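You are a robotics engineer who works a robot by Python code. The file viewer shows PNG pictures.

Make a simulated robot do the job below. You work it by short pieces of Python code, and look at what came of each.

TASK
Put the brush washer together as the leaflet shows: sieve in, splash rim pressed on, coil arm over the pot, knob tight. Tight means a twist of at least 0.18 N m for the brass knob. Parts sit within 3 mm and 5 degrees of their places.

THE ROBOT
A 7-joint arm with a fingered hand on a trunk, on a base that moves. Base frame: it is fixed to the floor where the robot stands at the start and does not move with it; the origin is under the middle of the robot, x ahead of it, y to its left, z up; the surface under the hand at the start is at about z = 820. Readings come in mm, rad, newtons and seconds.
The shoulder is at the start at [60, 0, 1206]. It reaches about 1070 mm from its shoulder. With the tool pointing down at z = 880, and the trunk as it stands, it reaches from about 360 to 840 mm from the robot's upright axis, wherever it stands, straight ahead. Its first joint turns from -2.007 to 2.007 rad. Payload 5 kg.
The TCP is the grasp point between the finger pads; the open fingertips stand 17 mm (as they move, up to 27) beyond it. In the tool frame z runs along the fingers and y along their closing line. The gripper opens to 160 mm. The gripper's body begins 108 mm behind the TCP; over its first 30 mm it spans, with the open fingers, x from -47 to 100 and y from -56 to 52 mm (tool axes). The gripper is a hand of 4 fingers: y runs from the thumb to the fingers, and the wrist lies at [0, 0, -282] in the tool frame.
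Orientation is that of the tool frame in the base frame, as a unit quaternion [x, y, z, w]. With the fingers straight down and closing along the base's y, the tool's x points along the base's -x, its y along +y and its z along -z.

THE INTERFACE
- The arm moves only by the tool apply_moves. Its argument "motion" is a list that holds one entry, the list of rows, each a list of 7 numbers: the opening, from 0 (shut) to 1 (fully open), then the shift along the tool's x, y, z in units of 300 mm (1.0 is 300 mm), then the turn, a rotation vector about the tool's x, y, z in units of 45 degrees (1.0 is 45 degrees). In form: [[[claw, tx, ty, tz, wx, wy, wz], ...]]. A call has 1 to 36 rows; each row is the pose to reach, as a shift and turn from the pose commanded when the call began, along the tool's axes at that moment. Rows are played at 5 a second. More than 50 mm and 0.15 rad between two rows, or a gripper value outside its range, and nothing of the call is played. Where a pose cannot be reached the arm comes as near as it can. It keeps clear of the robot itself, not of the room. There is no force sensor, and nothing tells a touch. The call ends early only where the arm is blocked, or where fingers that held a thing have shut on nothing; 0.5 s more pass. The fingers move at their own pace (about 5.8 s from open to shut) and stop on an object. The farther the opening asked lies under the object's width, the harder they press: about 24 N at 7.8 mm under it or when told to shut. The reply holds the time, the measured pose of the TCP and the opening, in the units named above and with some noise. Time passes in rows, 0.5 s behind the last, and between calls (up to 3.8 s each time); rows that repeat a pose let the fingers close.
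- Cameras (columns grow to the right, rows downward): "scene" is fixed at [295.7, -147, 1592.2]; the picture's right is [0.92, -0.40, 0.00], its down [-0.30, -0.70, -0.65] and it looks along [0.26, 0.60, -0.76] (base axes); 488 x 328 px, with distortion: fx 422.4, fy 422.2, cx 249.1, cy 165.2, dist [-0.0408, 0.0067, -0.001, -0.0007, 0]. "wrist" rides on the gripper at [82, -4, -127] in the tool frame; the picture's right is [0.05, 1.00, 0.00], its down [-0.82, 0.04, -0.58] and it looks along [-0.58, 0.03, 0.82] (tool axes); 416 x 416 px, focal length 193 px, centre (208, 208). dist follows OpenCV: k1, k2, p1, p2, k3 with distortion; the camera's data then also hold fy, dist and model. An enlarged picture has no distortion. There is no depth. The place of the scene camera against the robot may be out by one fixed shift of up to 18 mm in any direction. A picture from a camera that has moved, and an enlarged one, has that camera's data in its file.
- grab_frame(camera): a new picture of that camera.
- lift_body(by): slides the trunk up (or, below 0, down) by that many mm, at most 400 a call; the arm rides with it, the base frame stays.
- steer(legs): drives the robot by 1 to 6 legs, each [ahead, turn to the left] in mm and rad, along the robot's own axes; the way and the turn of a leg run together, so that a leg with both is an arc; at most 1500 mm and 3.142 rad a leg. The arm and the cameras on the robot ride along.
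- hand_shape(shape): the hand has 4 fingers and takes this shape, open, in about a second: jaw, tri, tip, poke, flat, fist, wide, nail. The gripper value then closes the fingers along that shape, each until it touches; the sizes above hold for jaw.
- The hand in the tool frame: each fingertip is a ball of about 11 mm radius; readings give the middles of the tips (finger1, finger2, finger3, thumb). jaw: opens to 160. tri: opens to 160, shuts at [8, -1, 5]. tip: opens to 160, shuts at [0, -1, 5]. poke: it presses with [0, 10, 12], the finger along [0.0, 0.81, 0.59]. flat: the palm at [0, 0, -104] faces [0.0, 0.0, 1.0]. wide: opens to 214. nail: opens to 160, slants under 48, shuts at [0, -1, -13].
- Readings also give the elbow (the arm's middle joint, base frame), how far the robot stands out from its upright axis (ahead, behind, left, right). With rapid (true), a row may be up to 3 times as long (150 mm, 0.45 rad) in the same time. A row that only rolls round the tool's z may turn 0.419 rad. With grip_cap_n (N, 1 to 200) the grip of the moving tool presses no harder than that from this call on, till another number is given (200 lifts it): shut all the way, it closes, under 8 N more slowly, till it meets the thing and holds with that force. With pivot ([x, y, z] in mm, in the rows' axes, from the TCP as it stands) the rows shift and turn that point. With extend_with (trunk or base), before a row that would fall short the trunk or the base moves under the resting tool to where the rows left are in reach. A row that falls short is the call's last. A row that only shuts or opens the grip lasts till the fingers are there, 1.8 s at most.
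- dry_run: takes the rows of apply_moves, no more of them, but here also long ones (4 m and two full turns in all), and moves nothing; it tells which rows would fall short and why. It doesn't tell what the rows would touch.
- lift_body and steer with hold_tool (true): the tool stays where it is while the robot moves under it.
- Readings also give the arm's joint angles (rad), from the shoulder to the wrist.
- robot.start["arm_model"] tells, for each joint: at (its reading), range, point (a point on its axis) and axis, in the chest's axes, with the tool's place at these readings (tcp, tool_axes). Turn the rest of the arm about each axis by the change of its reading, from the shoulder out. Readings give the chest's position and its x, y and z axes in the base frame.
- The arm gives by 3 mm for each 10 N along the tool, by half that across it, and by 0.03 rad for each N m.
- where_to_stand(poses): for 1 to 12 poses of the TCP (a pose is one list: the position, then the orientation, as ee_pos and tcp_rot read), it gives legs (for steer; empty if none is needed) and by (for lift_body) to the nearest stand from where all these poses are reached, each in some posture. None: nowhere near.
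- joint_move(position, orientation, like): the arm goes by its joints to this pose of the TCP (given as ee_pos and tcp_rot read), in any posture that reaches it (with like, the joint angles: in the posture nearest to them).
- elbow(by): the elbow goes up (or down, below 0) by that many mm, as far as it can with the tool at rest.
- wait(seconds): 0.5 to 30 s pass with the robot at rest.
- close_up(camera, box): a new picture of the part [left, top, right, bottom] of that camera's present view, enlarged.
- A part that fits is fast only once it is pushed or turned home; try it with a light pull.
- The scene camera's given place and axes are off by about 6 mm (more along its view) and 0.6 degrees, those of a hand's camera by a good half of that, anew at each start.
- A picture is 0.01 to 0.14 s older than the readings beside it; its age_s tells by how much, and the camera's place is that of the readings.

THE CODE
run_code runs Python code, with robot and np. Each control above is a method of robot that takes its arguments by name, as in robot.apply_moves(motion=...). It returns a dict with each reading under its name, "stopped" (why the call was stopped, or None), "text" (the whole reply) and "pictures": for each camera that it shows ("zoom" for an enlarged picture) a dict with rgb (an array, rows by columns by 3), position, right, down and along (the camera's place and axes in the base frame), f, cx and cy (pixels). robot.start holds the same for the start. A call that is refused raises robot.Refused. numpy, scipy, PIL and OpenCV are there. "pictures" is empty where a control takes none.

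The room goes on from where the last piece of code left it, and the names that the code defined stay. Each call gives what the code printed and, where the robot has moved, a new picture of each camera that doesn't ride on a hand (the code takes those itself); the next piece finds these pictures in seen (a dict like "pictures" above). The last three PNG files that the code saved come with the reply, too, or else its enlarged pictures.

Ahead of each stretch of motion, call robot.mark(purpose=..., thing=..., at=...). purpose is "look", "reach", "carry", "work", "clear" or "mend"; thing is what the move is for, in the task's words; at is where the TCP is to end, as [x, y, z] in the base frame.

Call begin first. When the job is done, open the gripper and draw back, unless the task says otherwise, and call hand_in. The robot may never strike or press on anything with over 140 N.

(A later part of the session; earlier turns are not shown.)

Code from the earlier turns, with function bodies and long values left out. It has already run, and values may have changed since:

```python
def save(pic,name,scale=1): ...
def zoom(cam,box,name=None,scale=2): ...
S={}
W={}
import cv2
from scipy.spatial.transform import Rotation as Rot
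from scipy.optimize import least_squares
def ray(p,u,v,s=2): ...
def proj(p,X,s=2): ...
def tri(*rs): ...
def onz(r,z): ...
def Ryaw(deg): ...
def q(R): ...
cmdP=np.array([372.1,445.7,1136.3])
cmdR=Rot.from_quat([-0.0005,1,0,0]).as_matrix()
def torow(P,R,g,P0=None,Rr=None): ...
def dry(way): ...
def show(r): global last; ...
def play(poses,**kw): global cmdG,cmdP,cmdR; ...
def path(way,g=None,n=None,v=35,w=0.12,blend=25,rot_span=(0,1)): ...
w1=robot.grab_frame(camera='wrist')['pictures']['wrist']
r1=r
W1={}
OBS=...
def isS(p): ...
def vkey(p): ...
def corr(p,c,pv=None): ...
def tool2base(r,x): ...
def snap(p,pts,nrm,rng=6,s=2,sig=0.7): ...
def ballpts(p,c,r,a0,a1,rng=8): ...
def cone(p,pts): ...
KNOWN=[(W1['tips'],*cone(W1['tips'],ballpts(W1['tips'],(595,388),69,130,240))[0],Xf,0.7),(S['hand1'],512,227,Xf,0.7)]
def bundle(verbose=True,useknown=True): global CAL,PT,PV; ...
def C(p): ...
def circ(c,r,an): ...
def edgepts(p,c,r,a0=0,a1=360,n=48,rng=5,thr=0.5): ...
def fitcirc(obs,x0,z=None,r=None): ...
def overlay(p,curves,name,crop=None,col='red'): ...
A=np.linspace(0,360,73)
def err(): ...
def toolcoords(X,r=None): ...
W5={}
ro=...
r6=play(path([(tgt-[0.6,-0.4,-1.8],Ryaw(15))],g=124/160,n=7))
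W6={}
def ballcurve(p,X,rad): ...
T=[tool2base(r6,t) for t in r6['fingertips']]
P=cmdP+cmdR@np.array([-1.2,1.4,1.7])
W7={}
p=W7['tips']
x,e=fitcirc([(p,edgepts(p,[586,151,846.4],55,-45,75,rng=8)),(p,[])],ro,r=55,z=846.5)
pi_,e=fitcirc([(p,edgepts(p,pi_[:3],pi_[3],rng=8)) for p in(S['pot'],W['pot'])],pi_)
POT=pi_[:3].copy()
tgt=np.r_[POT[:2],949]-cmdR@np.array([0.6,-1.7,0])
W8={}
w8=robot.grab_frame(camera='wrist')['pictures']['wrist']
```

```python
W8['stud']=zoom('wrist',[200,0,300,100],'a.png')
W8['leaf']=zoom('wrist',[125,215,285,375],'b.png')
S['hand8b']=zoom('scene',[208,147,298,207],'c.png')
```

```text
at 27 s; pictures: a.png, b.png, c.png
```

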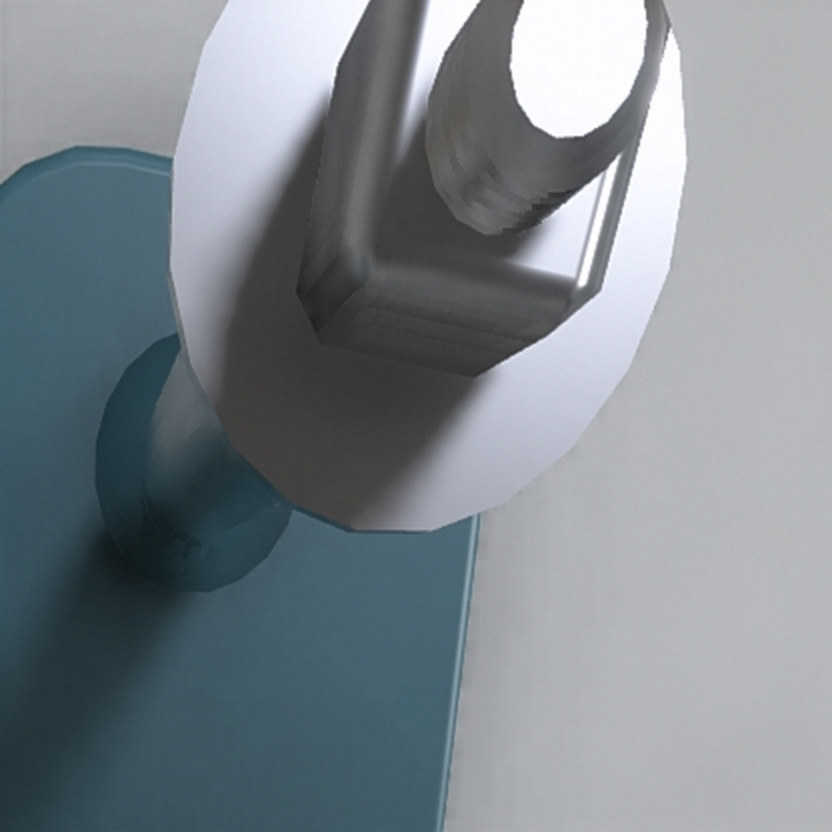

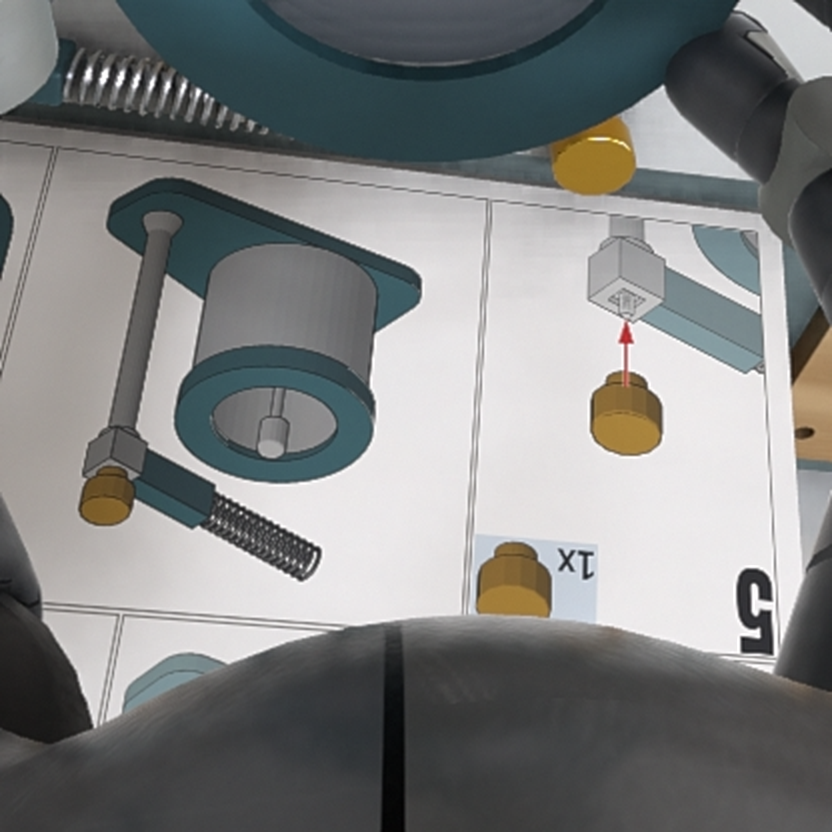

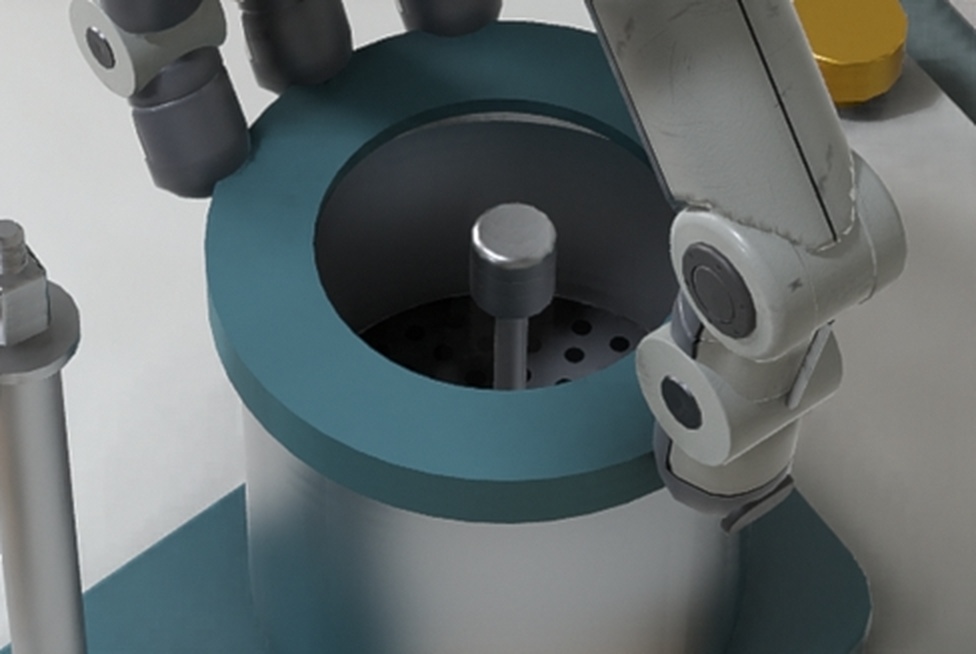

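```python
OBS['stud top'].append((W8['stud'],578,54));OBS['post foot'].append((W8['stud'],198,466))
OBS['T1'].append((W8['leaf'],54,147));OBS['T2'].append((W8['leaf'],489,200));OBS['frame corner'].append((W8['leaf'],757,232));OBS['pknob'].append((W8['leaf'],105,509));OBS['T4'].append((W8['leaf'],121,614));OBS['knob top'].append((W8['leaf'],594,166));OBS['woodhole'].append((W8['leaf'],805,433))
OBS['sieve top2']=[(S['hand8b'],513,235),(W8['tips'],402,484)]
KNOWN=[k[:4]+(1.5,) for k in KNOWN]
bundle()
pi_,e=fitcirc([(p,edgepts(p,pi_[:3],pi_[3],rng=8)) for p in(S['pot'],W['pot'])],pi_);print('pot inner',pi_,e);POT=pi_[:3].copy()
def fitring(obs,x0):
    rays=[(ray(C(p),*a),r_) for p,r_,pts in obs for a in pts]
    def f(x):
        n=np.array([x[3],x[4],1.]);n/=np.linalg.norm(n);out=[]
        for (o,d),r_ in rays:
            X=o+d*np.dot(x[:3]-o,n)/np.dot(d,n);out.append(np.linalg.norm(X-x[:3])-r_)
        return np.array(out)
    s=least_squares(f,np.r_[x0,0,0],loss='cauchy',f_scale=0.3);return s.x[:3],np.degrees(s.x[3:]),np.round(s.fun,1)
ob=[(W8['tips'],54.9,[(120,410),(688,425),(405,669),(405,173)]),(W8['tips'],34.9,[(224,448),(403,298),(582,452),(403,605)]),
(S['hand8b'],54.9,[(205,245),(510,481),(520,20),(300,412)]),(S['hand8b'],34.9,[(313,243),(505,99),(510,391)])]
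rc,tl,f_=fitring(ob,[525,350,944]);print(rc,tl,f_,toolcoords(rc))
for p,n in((W8['tips'],'a.png'),(S['hand8b'],'b.png')):
    overlay(p,[circ(rc,55,A),circ(rc,35,A),circ(rc-[0,0,13],55,A),circ(POT,47,A),circ(POT-[0,0,80.5],50,A)],n)
```

```text
cal [-5.71  3.63 -3.2   0.3   0.59  0.13 -0.32 -0.78 -2.53  0.31 -0.04 -0.1 ] 
sd [1.47 1.38 1.92 0.08 0.1  0.08 0.44 0.85 1.25 0.06 0.07 0.09] pt sd [0.43 0.43 1.44 0.46 0.5  1.49 0.4  0.42 1.43]
stud top [ 425.5   335.92 1008.34] [0.7, 1.6, 0.6, 0.1]
post foot [425.59 335.83 842.91] [0.1, 0.8, 0.9, 0.3]
sieve top [561.74 491.06 909.23] [0.8, 1.0, 1.0, 1.8]
sieve foot [561.87 491.16 837.19] [0.1, 0.4, 1.1, 2.0]
knob top [652.29 447.88 852.81] [0.2, 1.3, 1.0, 0.9]
hole [678.58 220.35 851.3 ] [1.1, 1.1, 1.1, 0.1, 0.7]
blk c1 [688.2  231.92 851.4 ] [3.8, 2.8, 0.8, 2.1, 1.4]
blk c2 [690.24 210.22 851.09] [1.4, 0.9, 0.4, 0.7, 0.7]
blk c3 [668.8  208.75 851.08] [0.8, 0.9, 1.2, 0.6, 0.7]
blk c4 [667.18 230.3  850.91] [1.4, 2.8, 1.5, 1.5]
leaf corner [679.93 537.43 826.49] [0.2, 1.2, 0.2, 0.4]
frame corner [684.2  528.87 832.52] [0.2, 0.6, 0.4, 0.6, 1.3]
matA [648.91 588.89 832.37] [0.7, 1.2, 0.3]
woodhole [697.97 597.76 832.81] [1.0, 0.6, 1.0, 169.5]
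T1 [718.53 279.24 832.68] [1.5, 0.8, 0.3, 1.3, 0.8]
T2 [697.85 429.37 832.88] [0.2, 1.4, 1.9, 0.4, 0.4]
pknob [765.06 326.32 925.07] [0.9, 0.8, 1.8, 1.1]
T3 [782.79 288.28 946.1 ] [0.8, 1.0]
T4 [776.82 338.49 947.58] [1.7, 0.8, 0.4, 1.0]
matB [302.33 534.56 837.65] [0.4, 0.3]
matC [729.65  54.62 833.05] [0.9, 1.2, 1.8]
fc2 [738.74 129.97 832.84] [0.7, 0.4, 0.4]
pk2 [763.55 158.49 882.29] [0.9, 0.6, 0.6]
blk b3 [668.76 208.65 833.87] [0.8, 1.3, 0.6]
blk b4 [666.96 230.35 833.58] [1.3, 0.7, 1.4]
sieve top2 [526.31 351.02 943.87] [1.2, 1.4]
known mm [ 0.53 -0.58]
known mm [ 1.21 -0.48]
[array([ 0.05,  0.25,  0.04,  0.01, -0.01,  0.  ]), array([ 0.03, -0.54, -0.31,  0.04,  0.06, -0.09]), array([-0.09, -0.25, -0.35,  0.01, -0.01,  0.04]), array([-0.11,  0.18,  0.41, -0.03, -0.05,  0.02]), array([ 0.25,  0.04,  0.34, -0.01,  0.04,  0.01]), array([-0.14,  0.2 , -0.11,  0.01, -0.03, -0.01])]
pot inner [524.68 350.85 923.78  46.85] 0.07
[523.58 350.25 944.06] [ 0.22 -1.2 ] [-0.1 -0.  -0.   0.3  0.1  0.1  0.1  0.  -0.1 -0.   0.1 -0.7 -0.  -0.2
 -0. ] [ 1.76 -1.89  4.93]
at 27 s; pictures: a.png, b.png
```

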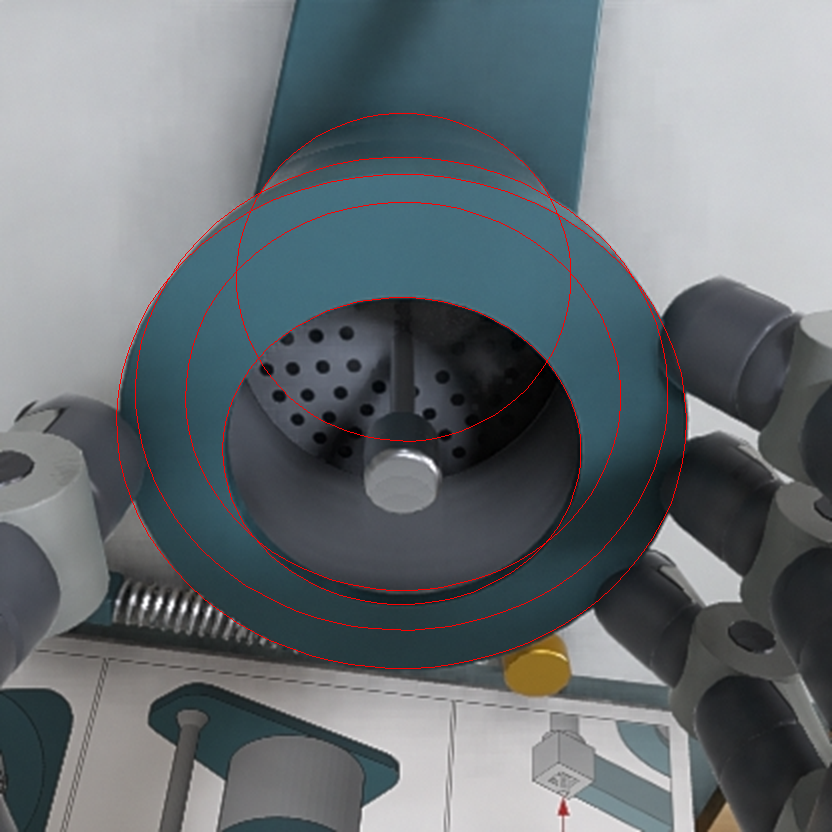

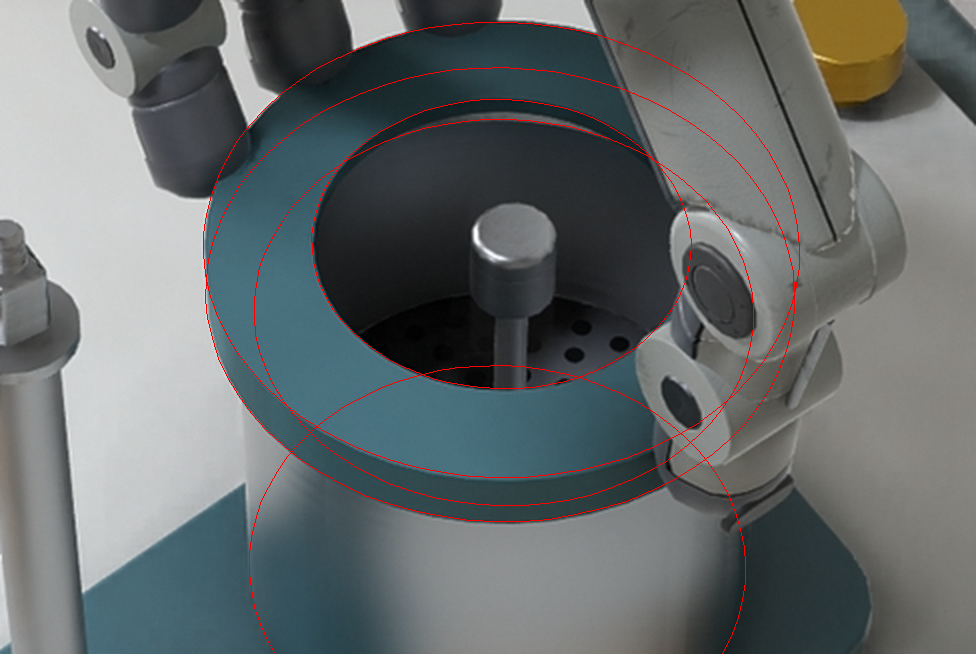

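```python
OBS['woodhole'].pop()
Rn=Rot.from_rotvec(np.radians([-1.0,-0.1,0])).as_matrix()@cmdR
P=cmdP+[1.1,0.5,0];Pring=P.copy()
r9=play([(P+[0,0,-dz],Rn,0.0) for dz in(1.5,4,6.5,9,12,15,17.5,19.5)])
def ringpics(tag):
    a=zoom('wrist',[110,85,310,285],'a.png');b=zoom('scene',[208,147,298,207],'b.png');return a,b
a9,b9=ringpics(9)
c_=np.r_[POT[:2],POT[2]+4]
overlay(b9,[circ(c_,55,A),circ(c_,35,A),circ(c_-[0,0,13],55,A),circ(POT-[0,0,80.5],50,A)],'c.png')
```

```text
stopped None t 28.9 pos [526.7, 352.3, 932.4] err [ 1.48 -1.04  2.6 ] roterr(deg,base) [ 0.29  0.24 -0.07] w 91.7
  tips [[30.0, 54.0, 6.2], [0.6, 61.4, 5.9], [-30.0, 53.5, 6.0], [-0.2, -64.3, 3.1]] q [-0.374, 0.761, 0.382, 1.653, -0.627, 0.946, -1.155] chest [0.1, -0.7, 1206.0]
at 29 s; pictures: scene, a.png, b.png, c.png
```

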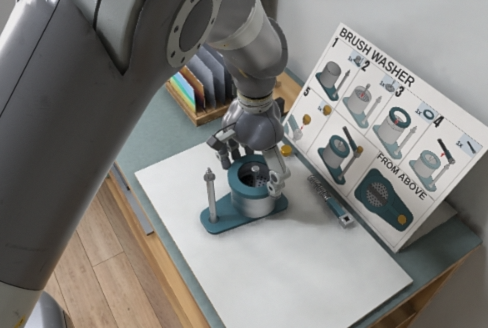

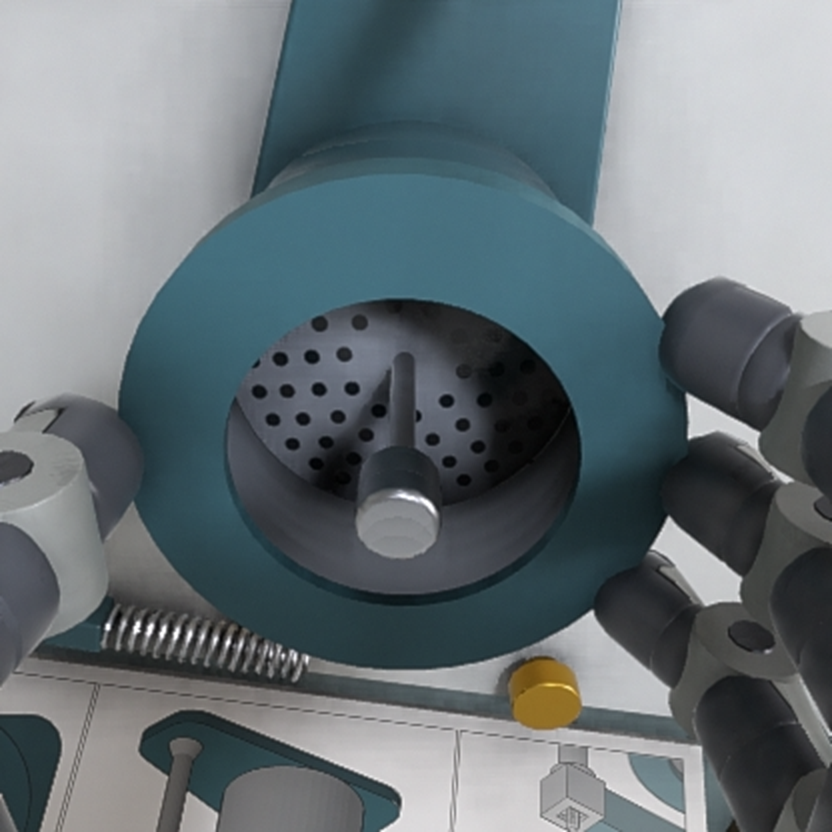

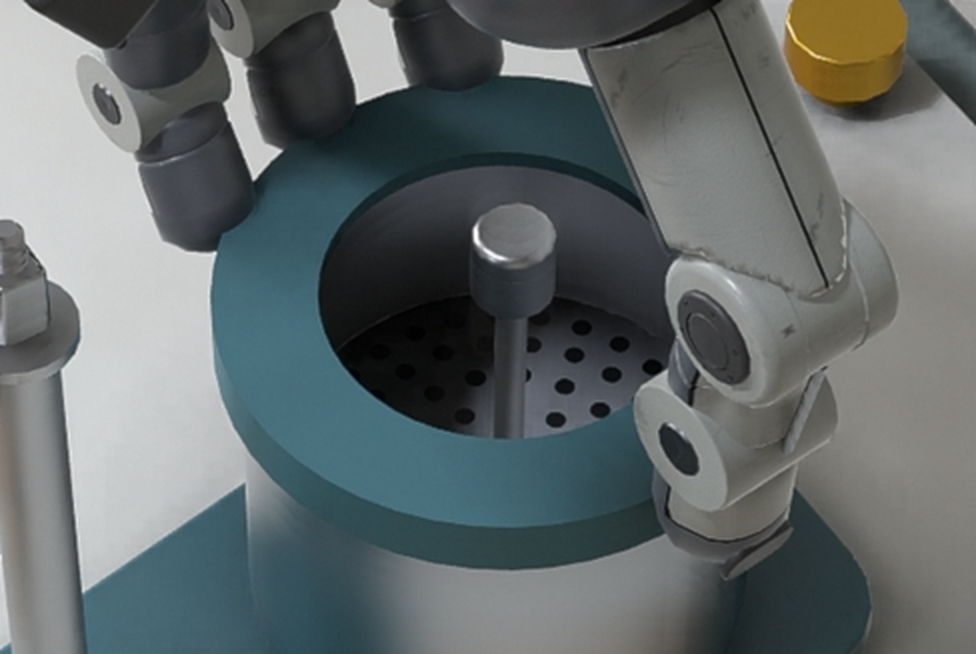

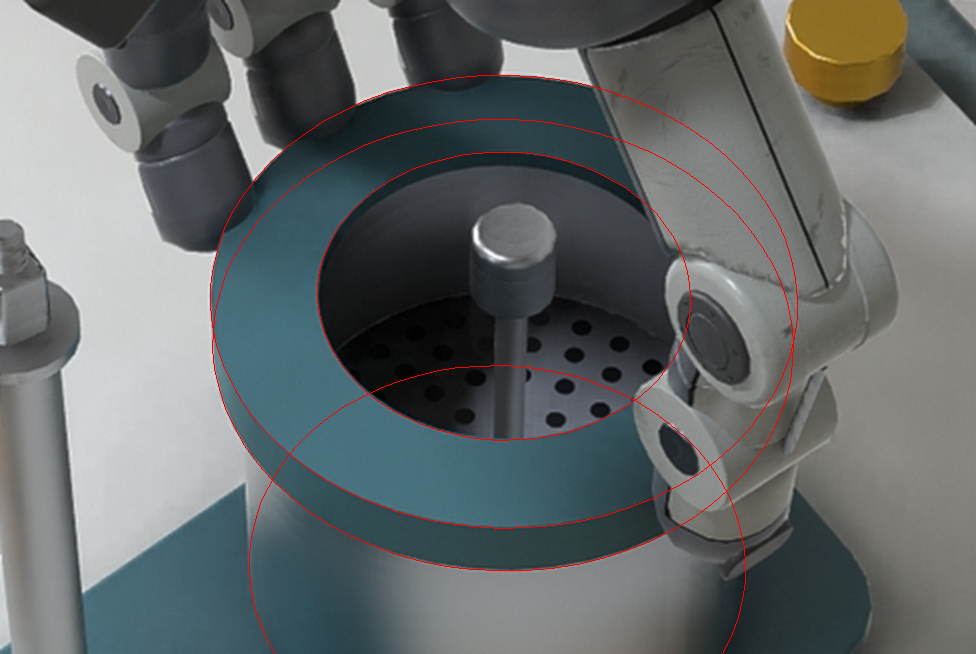

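```python
robot.mark(purpose='work',thing='splash rim',at=[526,352,931])
r10=play([(Pring+[0,0,-dz],cmdR,0.0) for dz in(21.5,23.5,25,25)],grip_cap_n=24)
a10,b10=ringpics(10)
def shift(a,b,box):
    x0,y0,x1,y1=[int(v/2) for v in box]
    A_=cv2.cvtColor(a['rgb'].astype(np.uint8),cv2.COLOR_RGB2GRAY).astype(np.float32);B_=cv2.cvtColor(b['rgb'].astype(np.uint8),cv2.COLOR_RGB2GRAY).astype(np.float32)
    M=np.array([[1,0,x0],[0,1,y0]],np.float32)
    cc,M=cv2.findTransformECC(A_[y0:y1,x0:x1].copy(),B_,M,cv2.MOTION_TRANSLATION,(3,100,1e-6),None,3)
    return np.round(2*(M[:,2]-[x0,y0]),2),round(cc,3)
print('ring',shift(b9,b10,[200,330,480,580]),'finger',shift(b9,b10,[60,40,260,200]),'post',shift(b9,b10,[0,200,100,400]))
```

```text
stopped None t 29.8 pos [526.3, 353.4, 931.9] err [1.08 0.06 7.6 ] roterr(deg,base) [ 0.53  0.15 -0.18] w 91.9
  tips [[30.0, 54.0, 6.2], [0.6, 61.4, 5.9], [-30.0, 53.5, 6.0], [-0.2, -64.3, 3.1]] q [-0.372, 0.763, 0.384, 1.653, -0.625, 0.941, -1.155] chest [-1.3, -0.5, 1206.9]
ring (array([-0.07,  0.2 ]), 1.0) finger (array([0.09, 3.34]), 0.991) post (array([ 0.07, -0.01]), 1.0)
at 30 s; pictures: scene, a.png, b.png
```

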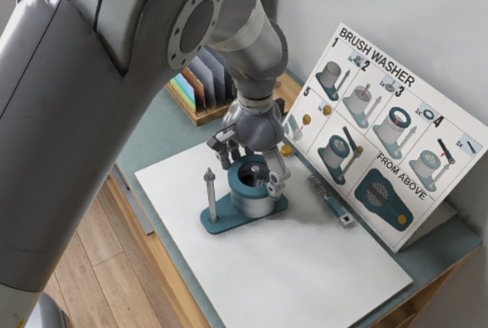

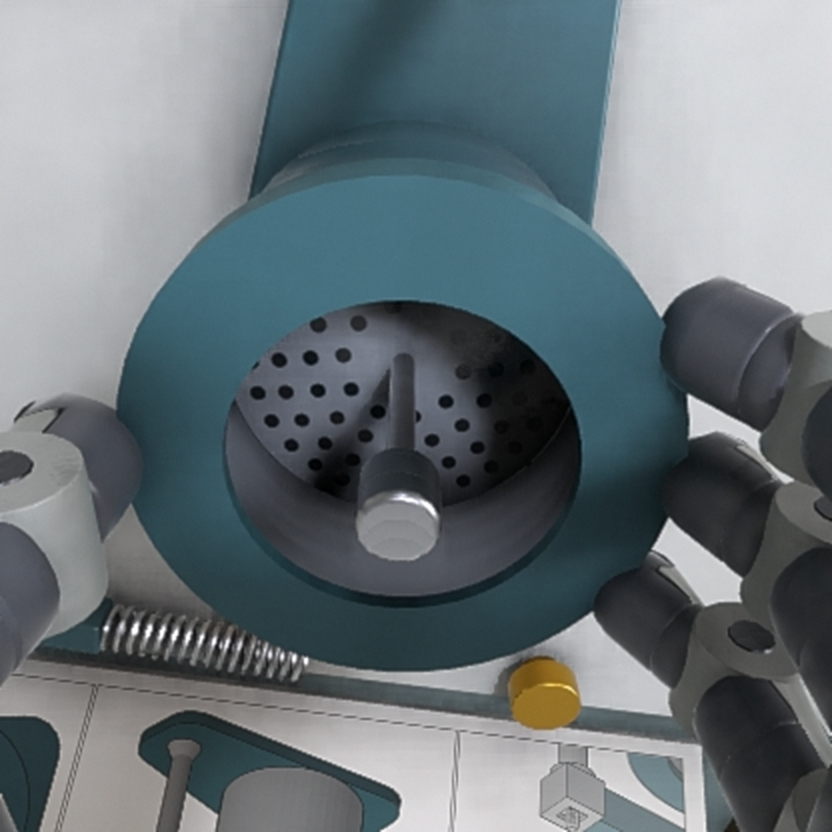

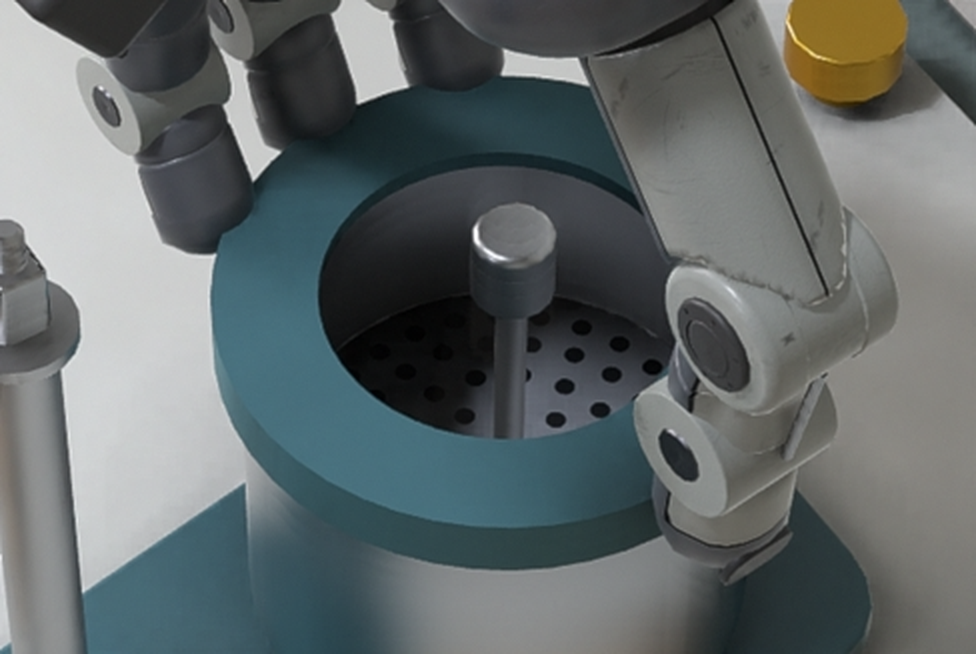

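```python
r11=play([(Pring+[0,0,-dz],cmdR,0.0) for dz in(21,17.5,15.5,14.5)])
a11,b11=ringpics(11)
print('ring',shift(b9,b11,[200,330,480,580]),'finger',shift(b9,b11,[60,40,260,200]),'post',shift(b9,b11,[0,200,100,400]),'base',shift(b9,b11,[780,540,900,640]),'sieve',shift(b9,b11,[460,195,570,330]))
```

```text
stopped None t 30.8 pos [524.8, 351.4, 934.8] err [-0.42 -1.94  0.  ] roterr(deg,base) [-0.07  0.3  -0.18] w 91.9
  tips [[30.0, 54.0, 6.2], [0.6, 61.4, 5.9], [-30.0, 53.5, 6.0], [-0.2, -63.1, 3.5]] q [-0.375, 0.759, 0.382, 1.649, -0.628, 0.958, -1.159] chest [-0.4, 1.0, 1205.1]
ring (array([0.02, 0.14]), 1.0) finger (array([ 1.14, -2.58]), 0.997) post (array([0.14, 0.03]), 0.999) base (array([-0.03, -0.71]), 0.999) sieve (array([ 0.09, -0.09]), 0.999)
at 31 s; pictures: scene, a.png, b.png
```

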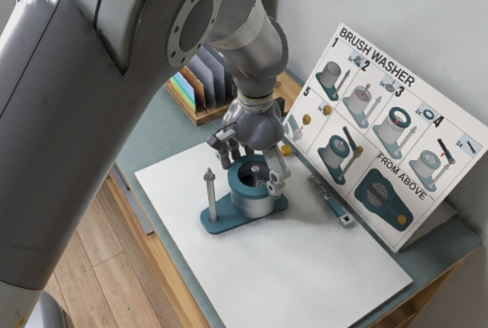

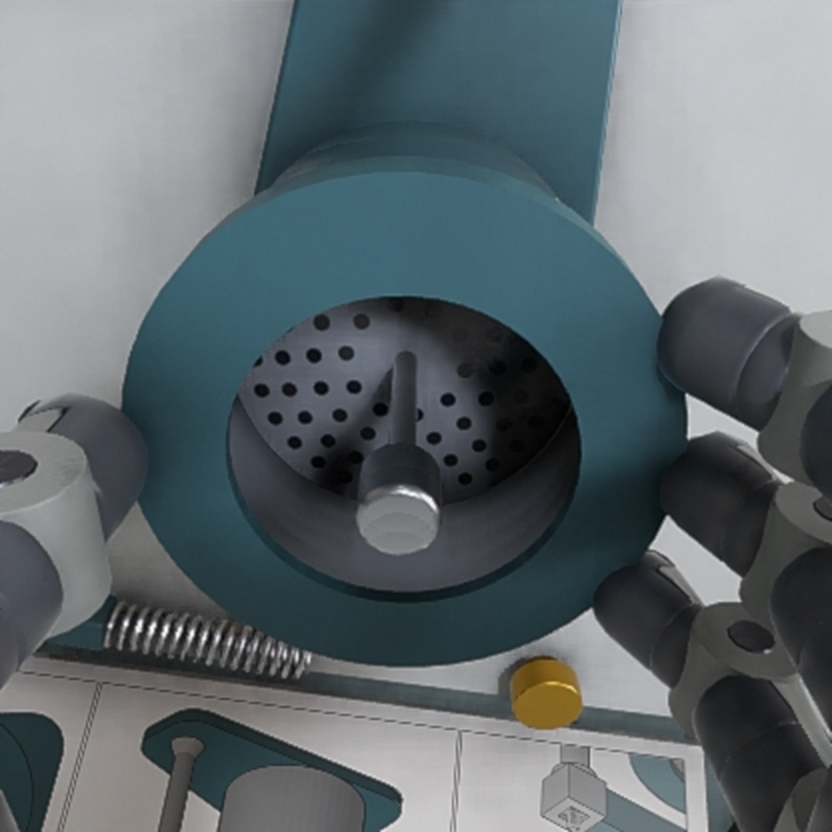

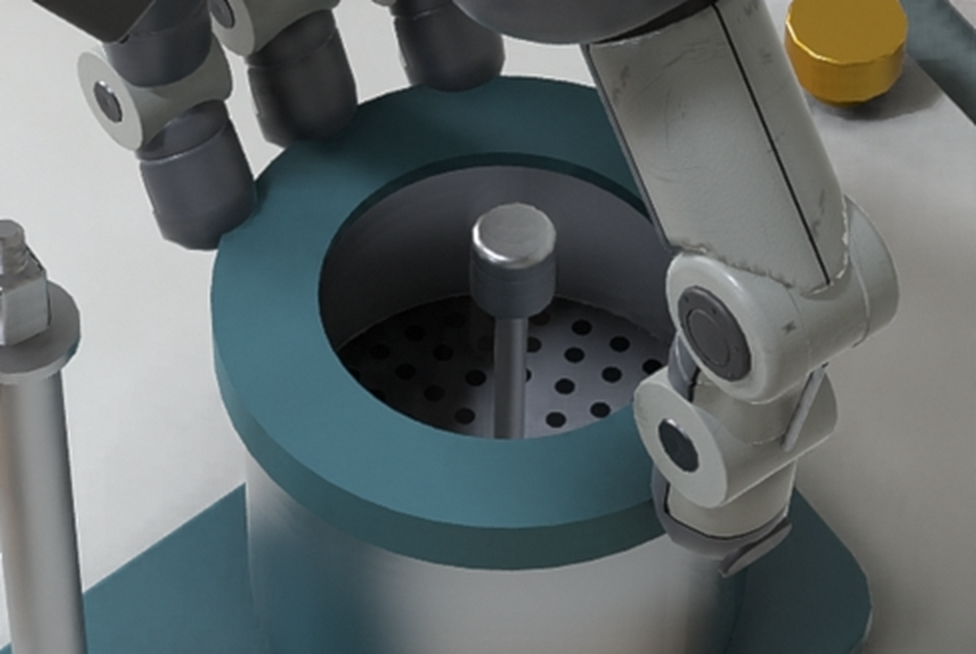

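```python
r12=play([(Pring+[0,0,-dz],cmdR,0.0) for dz in(13.5,12.7)])
a12,b12=ringpics(12)
print('ring',shift(b9,b12,[200,330,480,580]),'finger',shift(b9,b12,[60,40,260,200]),'post',shift(b9,b12,[0,200,100,400]),'base',shift(b9,b12,[780,540,900,640]),'sieve',shift(b9,b12,[460,195,570,330]))
```

```text
stopped None t 31.3 pos [524.8, 353.8, 936.2] err [-0.42  0.46 -0.4 ] roterr(deg,base) [-0.73  0.1  -0.18] w 91.1
  tips [[30.5, 51.7, 5.6], [-0.3, 60.4, 6.2], [-29.2, 51.2, 7.2], [-0.1, -62.3, 3.3]] q [-0.386, 0.756, 0.375, 1.648, -0.637, 0.969, -1.154] chest [-0.5, 1.0, 1205.3]
ring (array([0.76, 1.4 ]), 0.994) finger (array([ 2.29, -4.21]), 0.994) post (array([3.31, 5.27]), 0.997) base (array([ 0.49, -0.38]), 0.997) sieve (array([2.52, 2.31]), 0.996)
at 31 s; pictures: scene, a.png, b.png
```

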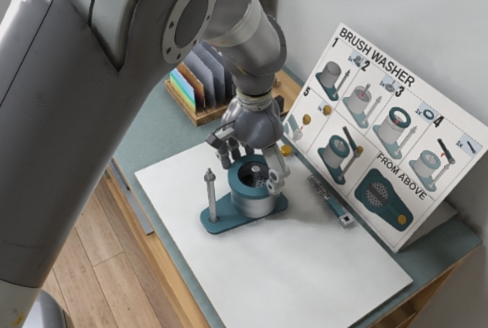

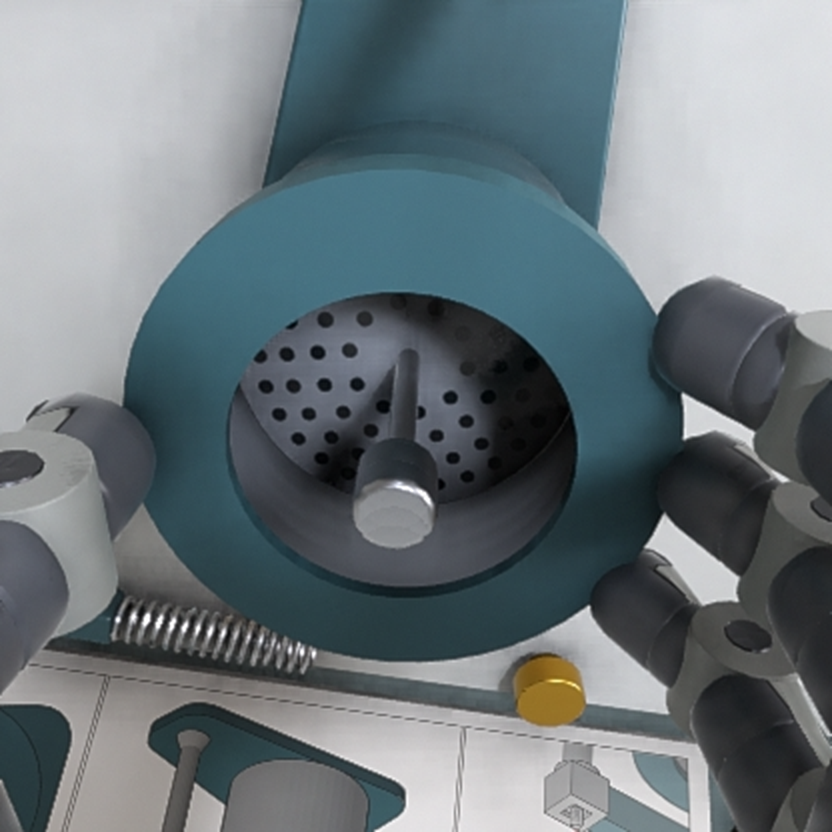

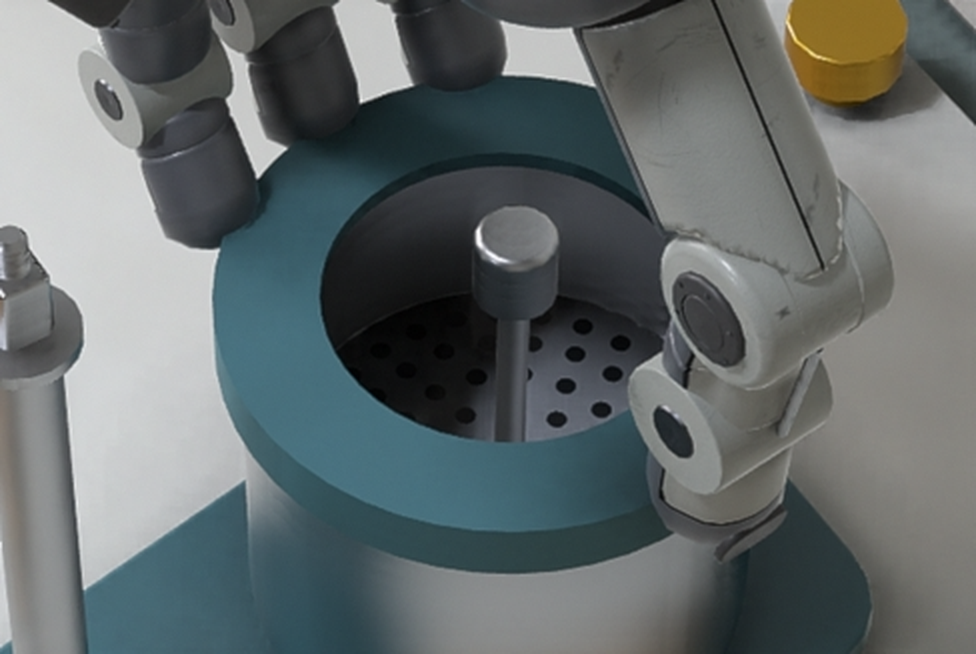

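```python
robot.mark(purpose='clear',thing='splash rim',at=[525,352,933])
P=Pring+[0,0,-16]
r13=play([(Pring+[0,0,-14.5],cmdR,0.0),(P,cmdR,0.0),(P,cmdR,126/160)])
a13,b13=ringpics(13)
print('ring',shift(b9,b13,[200,330,480,580]),'post',shift(b9,b13,[0,200,100,400]),'sieve',shift(b9,b13,[460,195,570,330]))
for nm,uw,us in(('thumb j1',(286,396),(389,354)),('thumb j2',(162,458),(344,289)),('finger j1',(560,405),(594,134))):
    s=least_squares(lambda x:np.r_[proj(C(w1),tool2base(r1,[x[0],x[1],x[2]]))[0]-uw,(proj(C(S['hand1']),tool2base(r1,[-x[0],x[1],x[2]]))[0]-us)/2],[13,-40,-20]);print(nm,s.x,s.fun)
LP=np.array([PT[k] for k in('frame corner','T1','T2','T3','T4','fc2','pk2','pknob')]);Lc=LP.mean(0);Ln=np.linalg.svd(LP-Lc)[2][2];Ln*=np.sign(Ln[2]);print(Ln,(LP-Lc)@Ln)
for k,o in {'e1':[(S['arm'],508,294),(W['arm'],410,500),(W5['arm'],591,400)],'e2':[(S['arm'],458,318),(W['arm'],404,461),(W5['arm'],622,341)],'e3':[(S['arm'],447,363),(W5['arm'],590,255),(W['arm'],416,419)]}.items(): print(k,tri(*[ray(C(p),u,v) for p,u,v in o]))
print(tri(ray(C(S['arm']),275,88),ray(C(W['arm']),718,455),ray(C(W1['arm']),597,190)))
```

```text
stopped None t 33.1 pos [525.6, 351.2, 932.2] err [ 0.38 -2.14 -1.1 ] roterr(deg,base) [ 0.06  0.21 -0.05] w 126.8
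  tips [[30.0, 73.6, 5.8], [0.2, 74.1, 6.2], [-29.5, 73.8, 5.6], [-0.1, -76.4, 4.4]] q [-0.374, 0.757, 0.38, 1.653, -0.628, 0.949, -1.157] chest [-0.4, 0.7, 1205.3]
ring (array([0.15, 0.09]), 1.0) post (array([ 0.34, -0.04]), 0.999) sieve (array([ 0.3 , -0.03]), 0.998)
thumb j1 [ 12.96 -45.38 -19.74] [0.   0.69 0.65 0.66]
thumb j2 [ 15.75 -65.92 -55.8 ] [0.19 1.84 1.86 2.53]
finger j1 [ 11.1   49.39 -14.45] [0.02 0.51 0.45 0.52]
[-0.86 -0.12  0.5 ] [-0.04 -0.16  0.09 -0.08 -0.11  0.07 -0.02  0.24]
e1 (array([679.57, 281.93, 850.57]), [0.3, 0.0, 0.3])
e2 (array([668.42, 281.46, 849.11]), [0.3, 0.2, 0.4])
e3 (array([667.62, 280.75, 834.28]), [0.2, 0.2, 0.1])
(array([668.74, 354.93, 840.59]), [1.0, 1.3, 0.5])
at 33 s; pictures: scene, a.png, b.png
```

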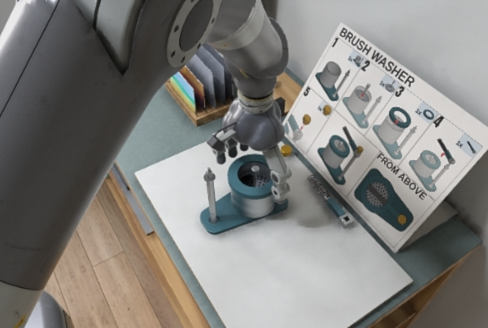

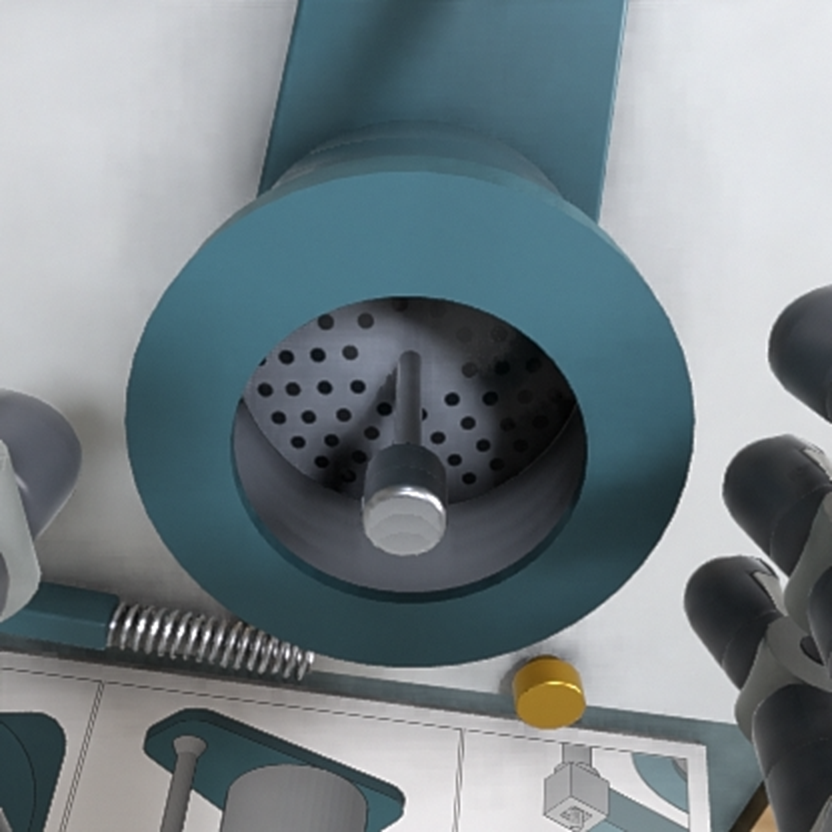

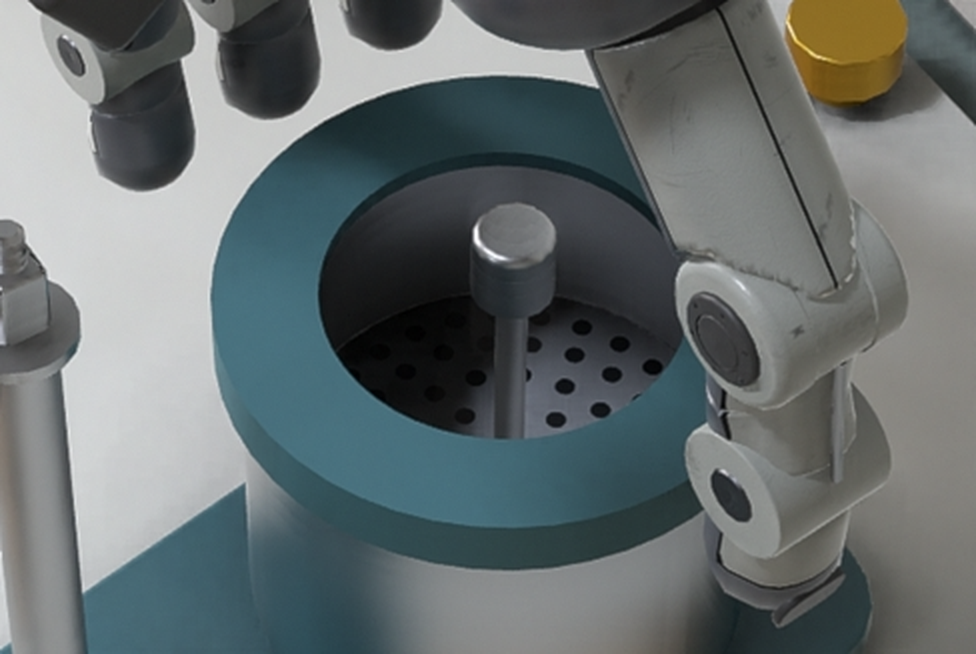

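```python
yawA=94.3
uA=np.array([np.cos(np.radians(yawA)),np.sin(np.radians(yawA)),0])
GA=PT['hole']+55*uA;GA[2]=851.3
print(GA)
robot.mark(purpose='reach',thing='coil arm',at=GA.tolist())
P=cmdP.copy()
ps=path([P+[0,0,58],[650,287,985],(np.r_[GA[:2]-[1.5,-0.8],895],Ryaw(yawA))],g=28/160,blend=30,w=0.14,rot_span=(0.2,0.95),n=22)
ps=[(a,b,(126/160 if a[2]<955 and a[0]<540 else c)) for a,b,c in ps]
print(len(ps),robot.dry_run(motion=[[torow(*x) for x in ps]])['text'])
r14=play(ps)
w14=robot.grab_frame(camera='wrist')['pictures']['wrist'];save(w14,'a.png',2)
W14={};W14['arm']=zoom('wrist',[150,85,270,205],'b.png')
S['hand14']=zoom('scene',[270,145,390,225],'c.png')
```

```text
[674.45 275.19 851.3 ]
22 every row is in reach
fingertips at the last pose, as now bent (base frame): [[602.0, 240.0, 889.0], [600.0, 270.0, 889.0], [597.0, 300.0, 889.0], [749.0, 281.0, 891.0]]
stopped None t 37.8 pos [674.0, 275.5, 894.0] err [ 1.05 -0.49 -1.  ] roterr(deg,base) [-0.08  0.08 -0.17] w 27.8
  tips [[30.0, 23.8, 5.7], [-0.7, 24.2, 6.3], [-30.2, 25.4, 6.6], [-0.2, -27.4, 3.5]] q [-0.096, 1.049, 0.56, 1.278, -0.901, 1.147, -2.772] chest [-0.3, 0.7, 1205.3]
at 38 s; pictures: scene, a.png, b.png, c.png
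```

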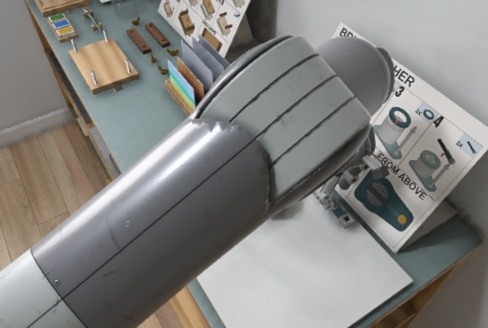

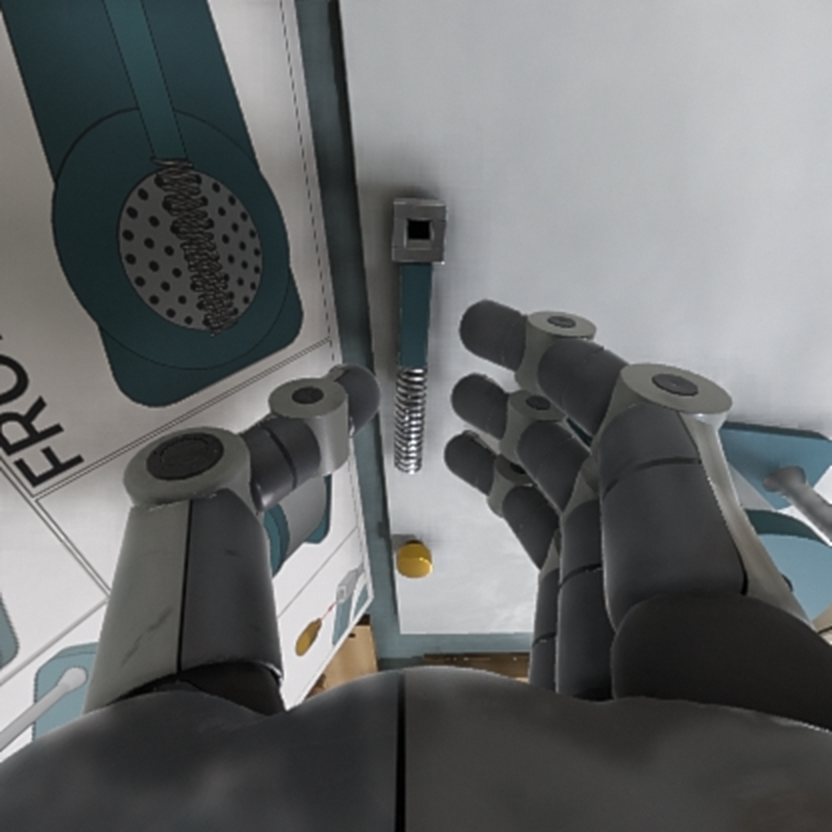

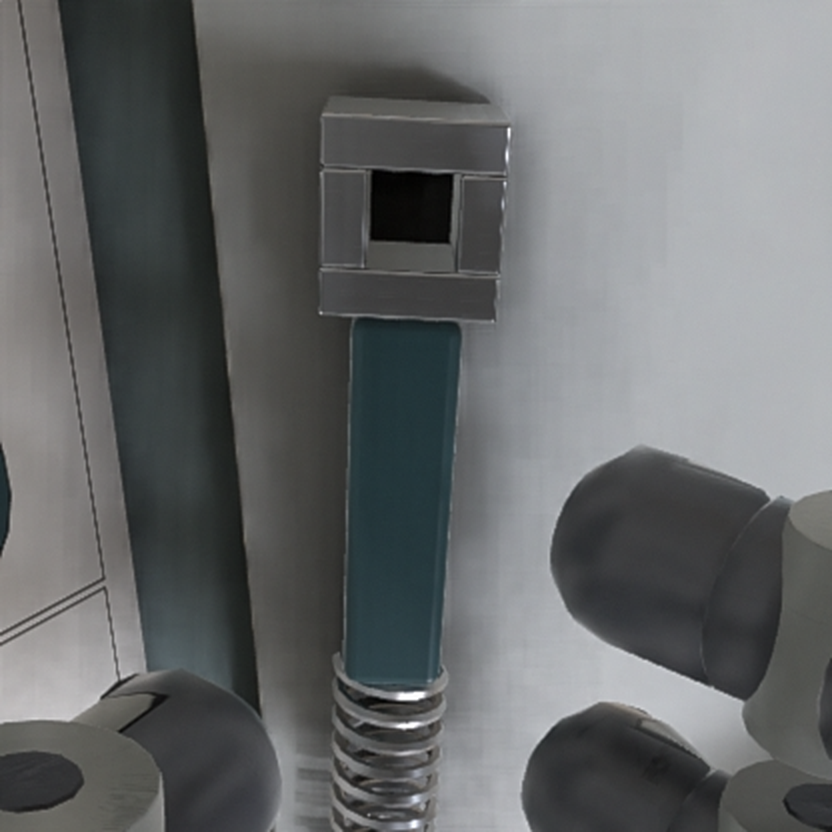

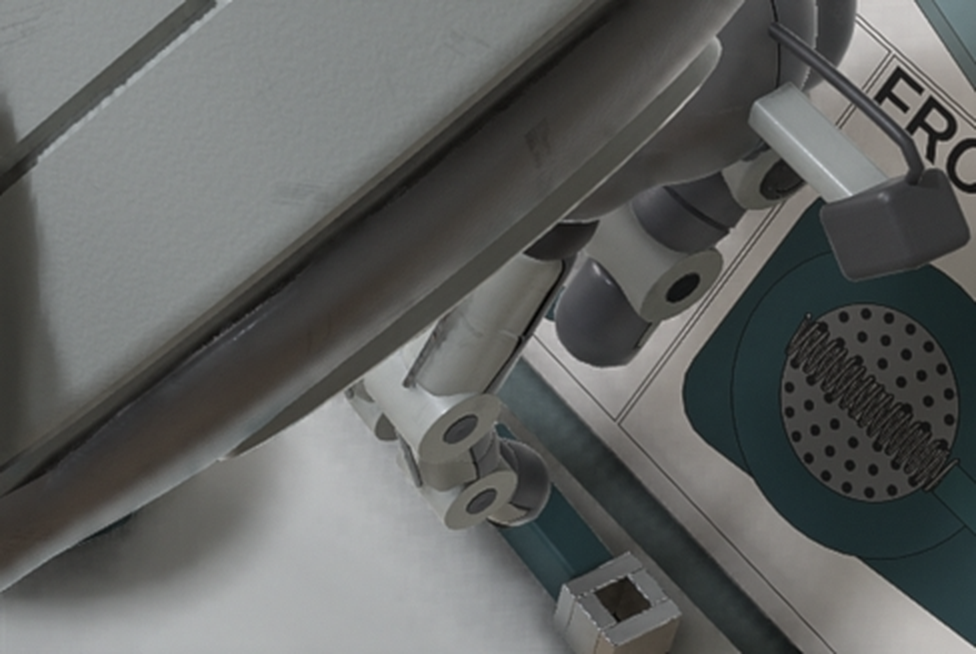

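```python
p=W14['arm']
OBS['hole'].append((p,411.5,222));OBS['blk c1'].append((p,319,315));OBS['blk c2'].append((p,321,113));OBS['blk c3'].append((p,511,121));OBS['blk c4'].append((p,496,322));OBS['T1'].append((p,105,583))
OBS['knob top'].append((w14,415,565));OBS['T3'].append((w14,35,497));OBS['matA'].append((w14,400,634))
bundle()
print('hole',toolcoords(PT['hole']),toolcoords(onz(ray(corr(p,CAL),411.5,222),PT['hole'][2])),'bar end',toolcoords(onz(ray(corr(p,CAL),391,683),PT['hole'][2]-1)))
hc=[onz(ray(C(p),*a),PT['hole'][2]) for a in((367,170),(460,174),(455,272),(365,268))];print([np.linalg.norm(hc[i]-hc[i-1]) for i in range(4)])
print(np.linalg.norm(onz(ray(C(p),346,500),850)-onz(ray(C(p),452,504),850)))
```

```text
cal [-5.    2.74 -3.11  0.33  0.52  0.14 -0.07 -0.98 -2.4   0.31 -0.02 -0.08] 
sd [1.41 1.31 1.88 0.07 0.09 0.08 0.39 0.83 1.19 0.05 0.07 0.09] pt sd [0.35 0.36 1.41 0.36 0.41 1.46 0.32 0.29 1.41]
stud top [ 425.6   336.25 1008.02] [1.0, 1.8, 0.6, 0.1]
post foot [425.7  336.23 842.49] [0.3, 0.9, 0.7, 0.2]
sieve top [561.77 491.48 909.09] [0.7, 0.9, 1.1, 1.7]
sieve foot [561.9  491.59 837.04] [0.3, 0.5, 1.1, 2.3]
knob top [652.5  448.36 852.4 ] [0.7, 1.3, 1.1, 0.9, 3.1]
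hole [678.95 220.68 850.77] [1.2, 1.1, 1.0, 0.2, 0.3, 0.6]
blk c1 [688.74 232.39 850.83] [3.6, 2.2, 2.3, 2.8, 1.5, 2.0]
blk c2 [690.64 210.63 850.59] [1.9, 1.3, 0.3, 0.4, 0.4, 1.0]
blk c3 [669.11 208.95 850.57] [1.3, 1.2, 1.2, 0.4, 0.6, 1.8]
blk c4 [667.3  230.63 850.57] [1.2, 3.2, 0.6, 1.8, 1.1]
leaf corner [679.93 537.92 826.35] [0.1, 1.3, 0.2, 0.4]
frame corner [684.24 529.35 832.35] [0.2, 0.6, 0.6, 0.7, 0.9]
matA [648.77 589.33 832.46] [0.8, 1.2, 0.5, 0.9]
woodhole [697.58 598.24 832.94] [0.1, 0.7, 0.1]
T1 [718.58 279.72 832.42] [2.5, 0.6, 1.0, 0.1, 1.3, 1.8]
T2 [698.   429.84 832.61] [0.4, 1.4, 1.7, 0.3, 0.2]
pknob [765.39 326.67 924.69] [0.8, 0.7, 1.7, 0.6]
T3 [783.27 288.62 945.46] [0.5, 1.5, 1.4]
T4 [777.17 338.84 947.21] [1.9, 0.7, 0.4, 0.7]
matB [302.24 534.91 837.64] [0.3, 0.2]
matC [729.99  54.76 832.55] [1.1, 1.4, 2.1]
fc2 [739.11 130.21 832.33] [0.5, 0.3, 0.3]
pk2 [763.95 158.74 881.86] [1.1, 0.9, 0.8]
blk b3 [669.04 208.99 833.36] [0.9, 1.3, 0.6]
blk b4 [667.22 230.72 833.13] [1.4, 0.8, 1.4]
sieve top2 [526.48 351.34 943.56] [1.2, 1.4]
known mm [ 0.26 -0.38]
known mm [ 1.31 -0.28]
[array([ 0.05,  0.33,  0.08, -0.  , -0.  , -0.01]), array([ 0.  , -0.35, -0.12,  0.02,  0.05, -0.06]), array([-0.06, -0.36, -0.4 ,  0.01, -0.  ,  0.02]), array([-0.26,  0.26,  0.45, -0.05, -0.04,  0.01]), array([ 0.2 , -0.04,  0.28,  0.  ,  0.05, -0.02]), array([-0.14,  0.12, -0.12,  0.03, -0.03, -0.01]), array([ 0.21,  0.  , -0.15,  0.01, -0.02,  0.05])]
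hole [54.97 -1.05 43.3 ] [54.9  -1.33 43.3 ] bar end [-6.98 -0.64 44.21]
[np.float64(10.655145820836985), np.float64(10.834973597833285), np.float64(10.687037868378988), np.float64(10.898841051558685)]
14.214420157746908
at 38 s; pictures: none, as the robot has not moved
```

```python
P=cmdP+[0,0,-43.2]
r=play(path([(P,cmdR)],n=6))
p=zoom('wrist',[150,75,290,215],'a.png');W15a=p
zoom('scene',[290,160,410,240],'b.png');
```

```text
stopped None t 39.3 pos [673.6, 274.8, 851.1] err [ 0.65 -1.19 -0.7 ] roterr(deg,base) [-0.08  0.08 -0.17] w 27.8
  tips [[30.0, 23.8, 5.7], [-0.7, 24.2, 6.3], [-30.2, 25.4, 6.6], [-0.2, -27.4, 3.5]] q [-0.11, 1.122, 0.539, 1.257, -0.909, 1.086, -2.74] chest [-0.3, 0.8, 1205.3]
at 39 s; pictures: scene, a.png, b.png
```

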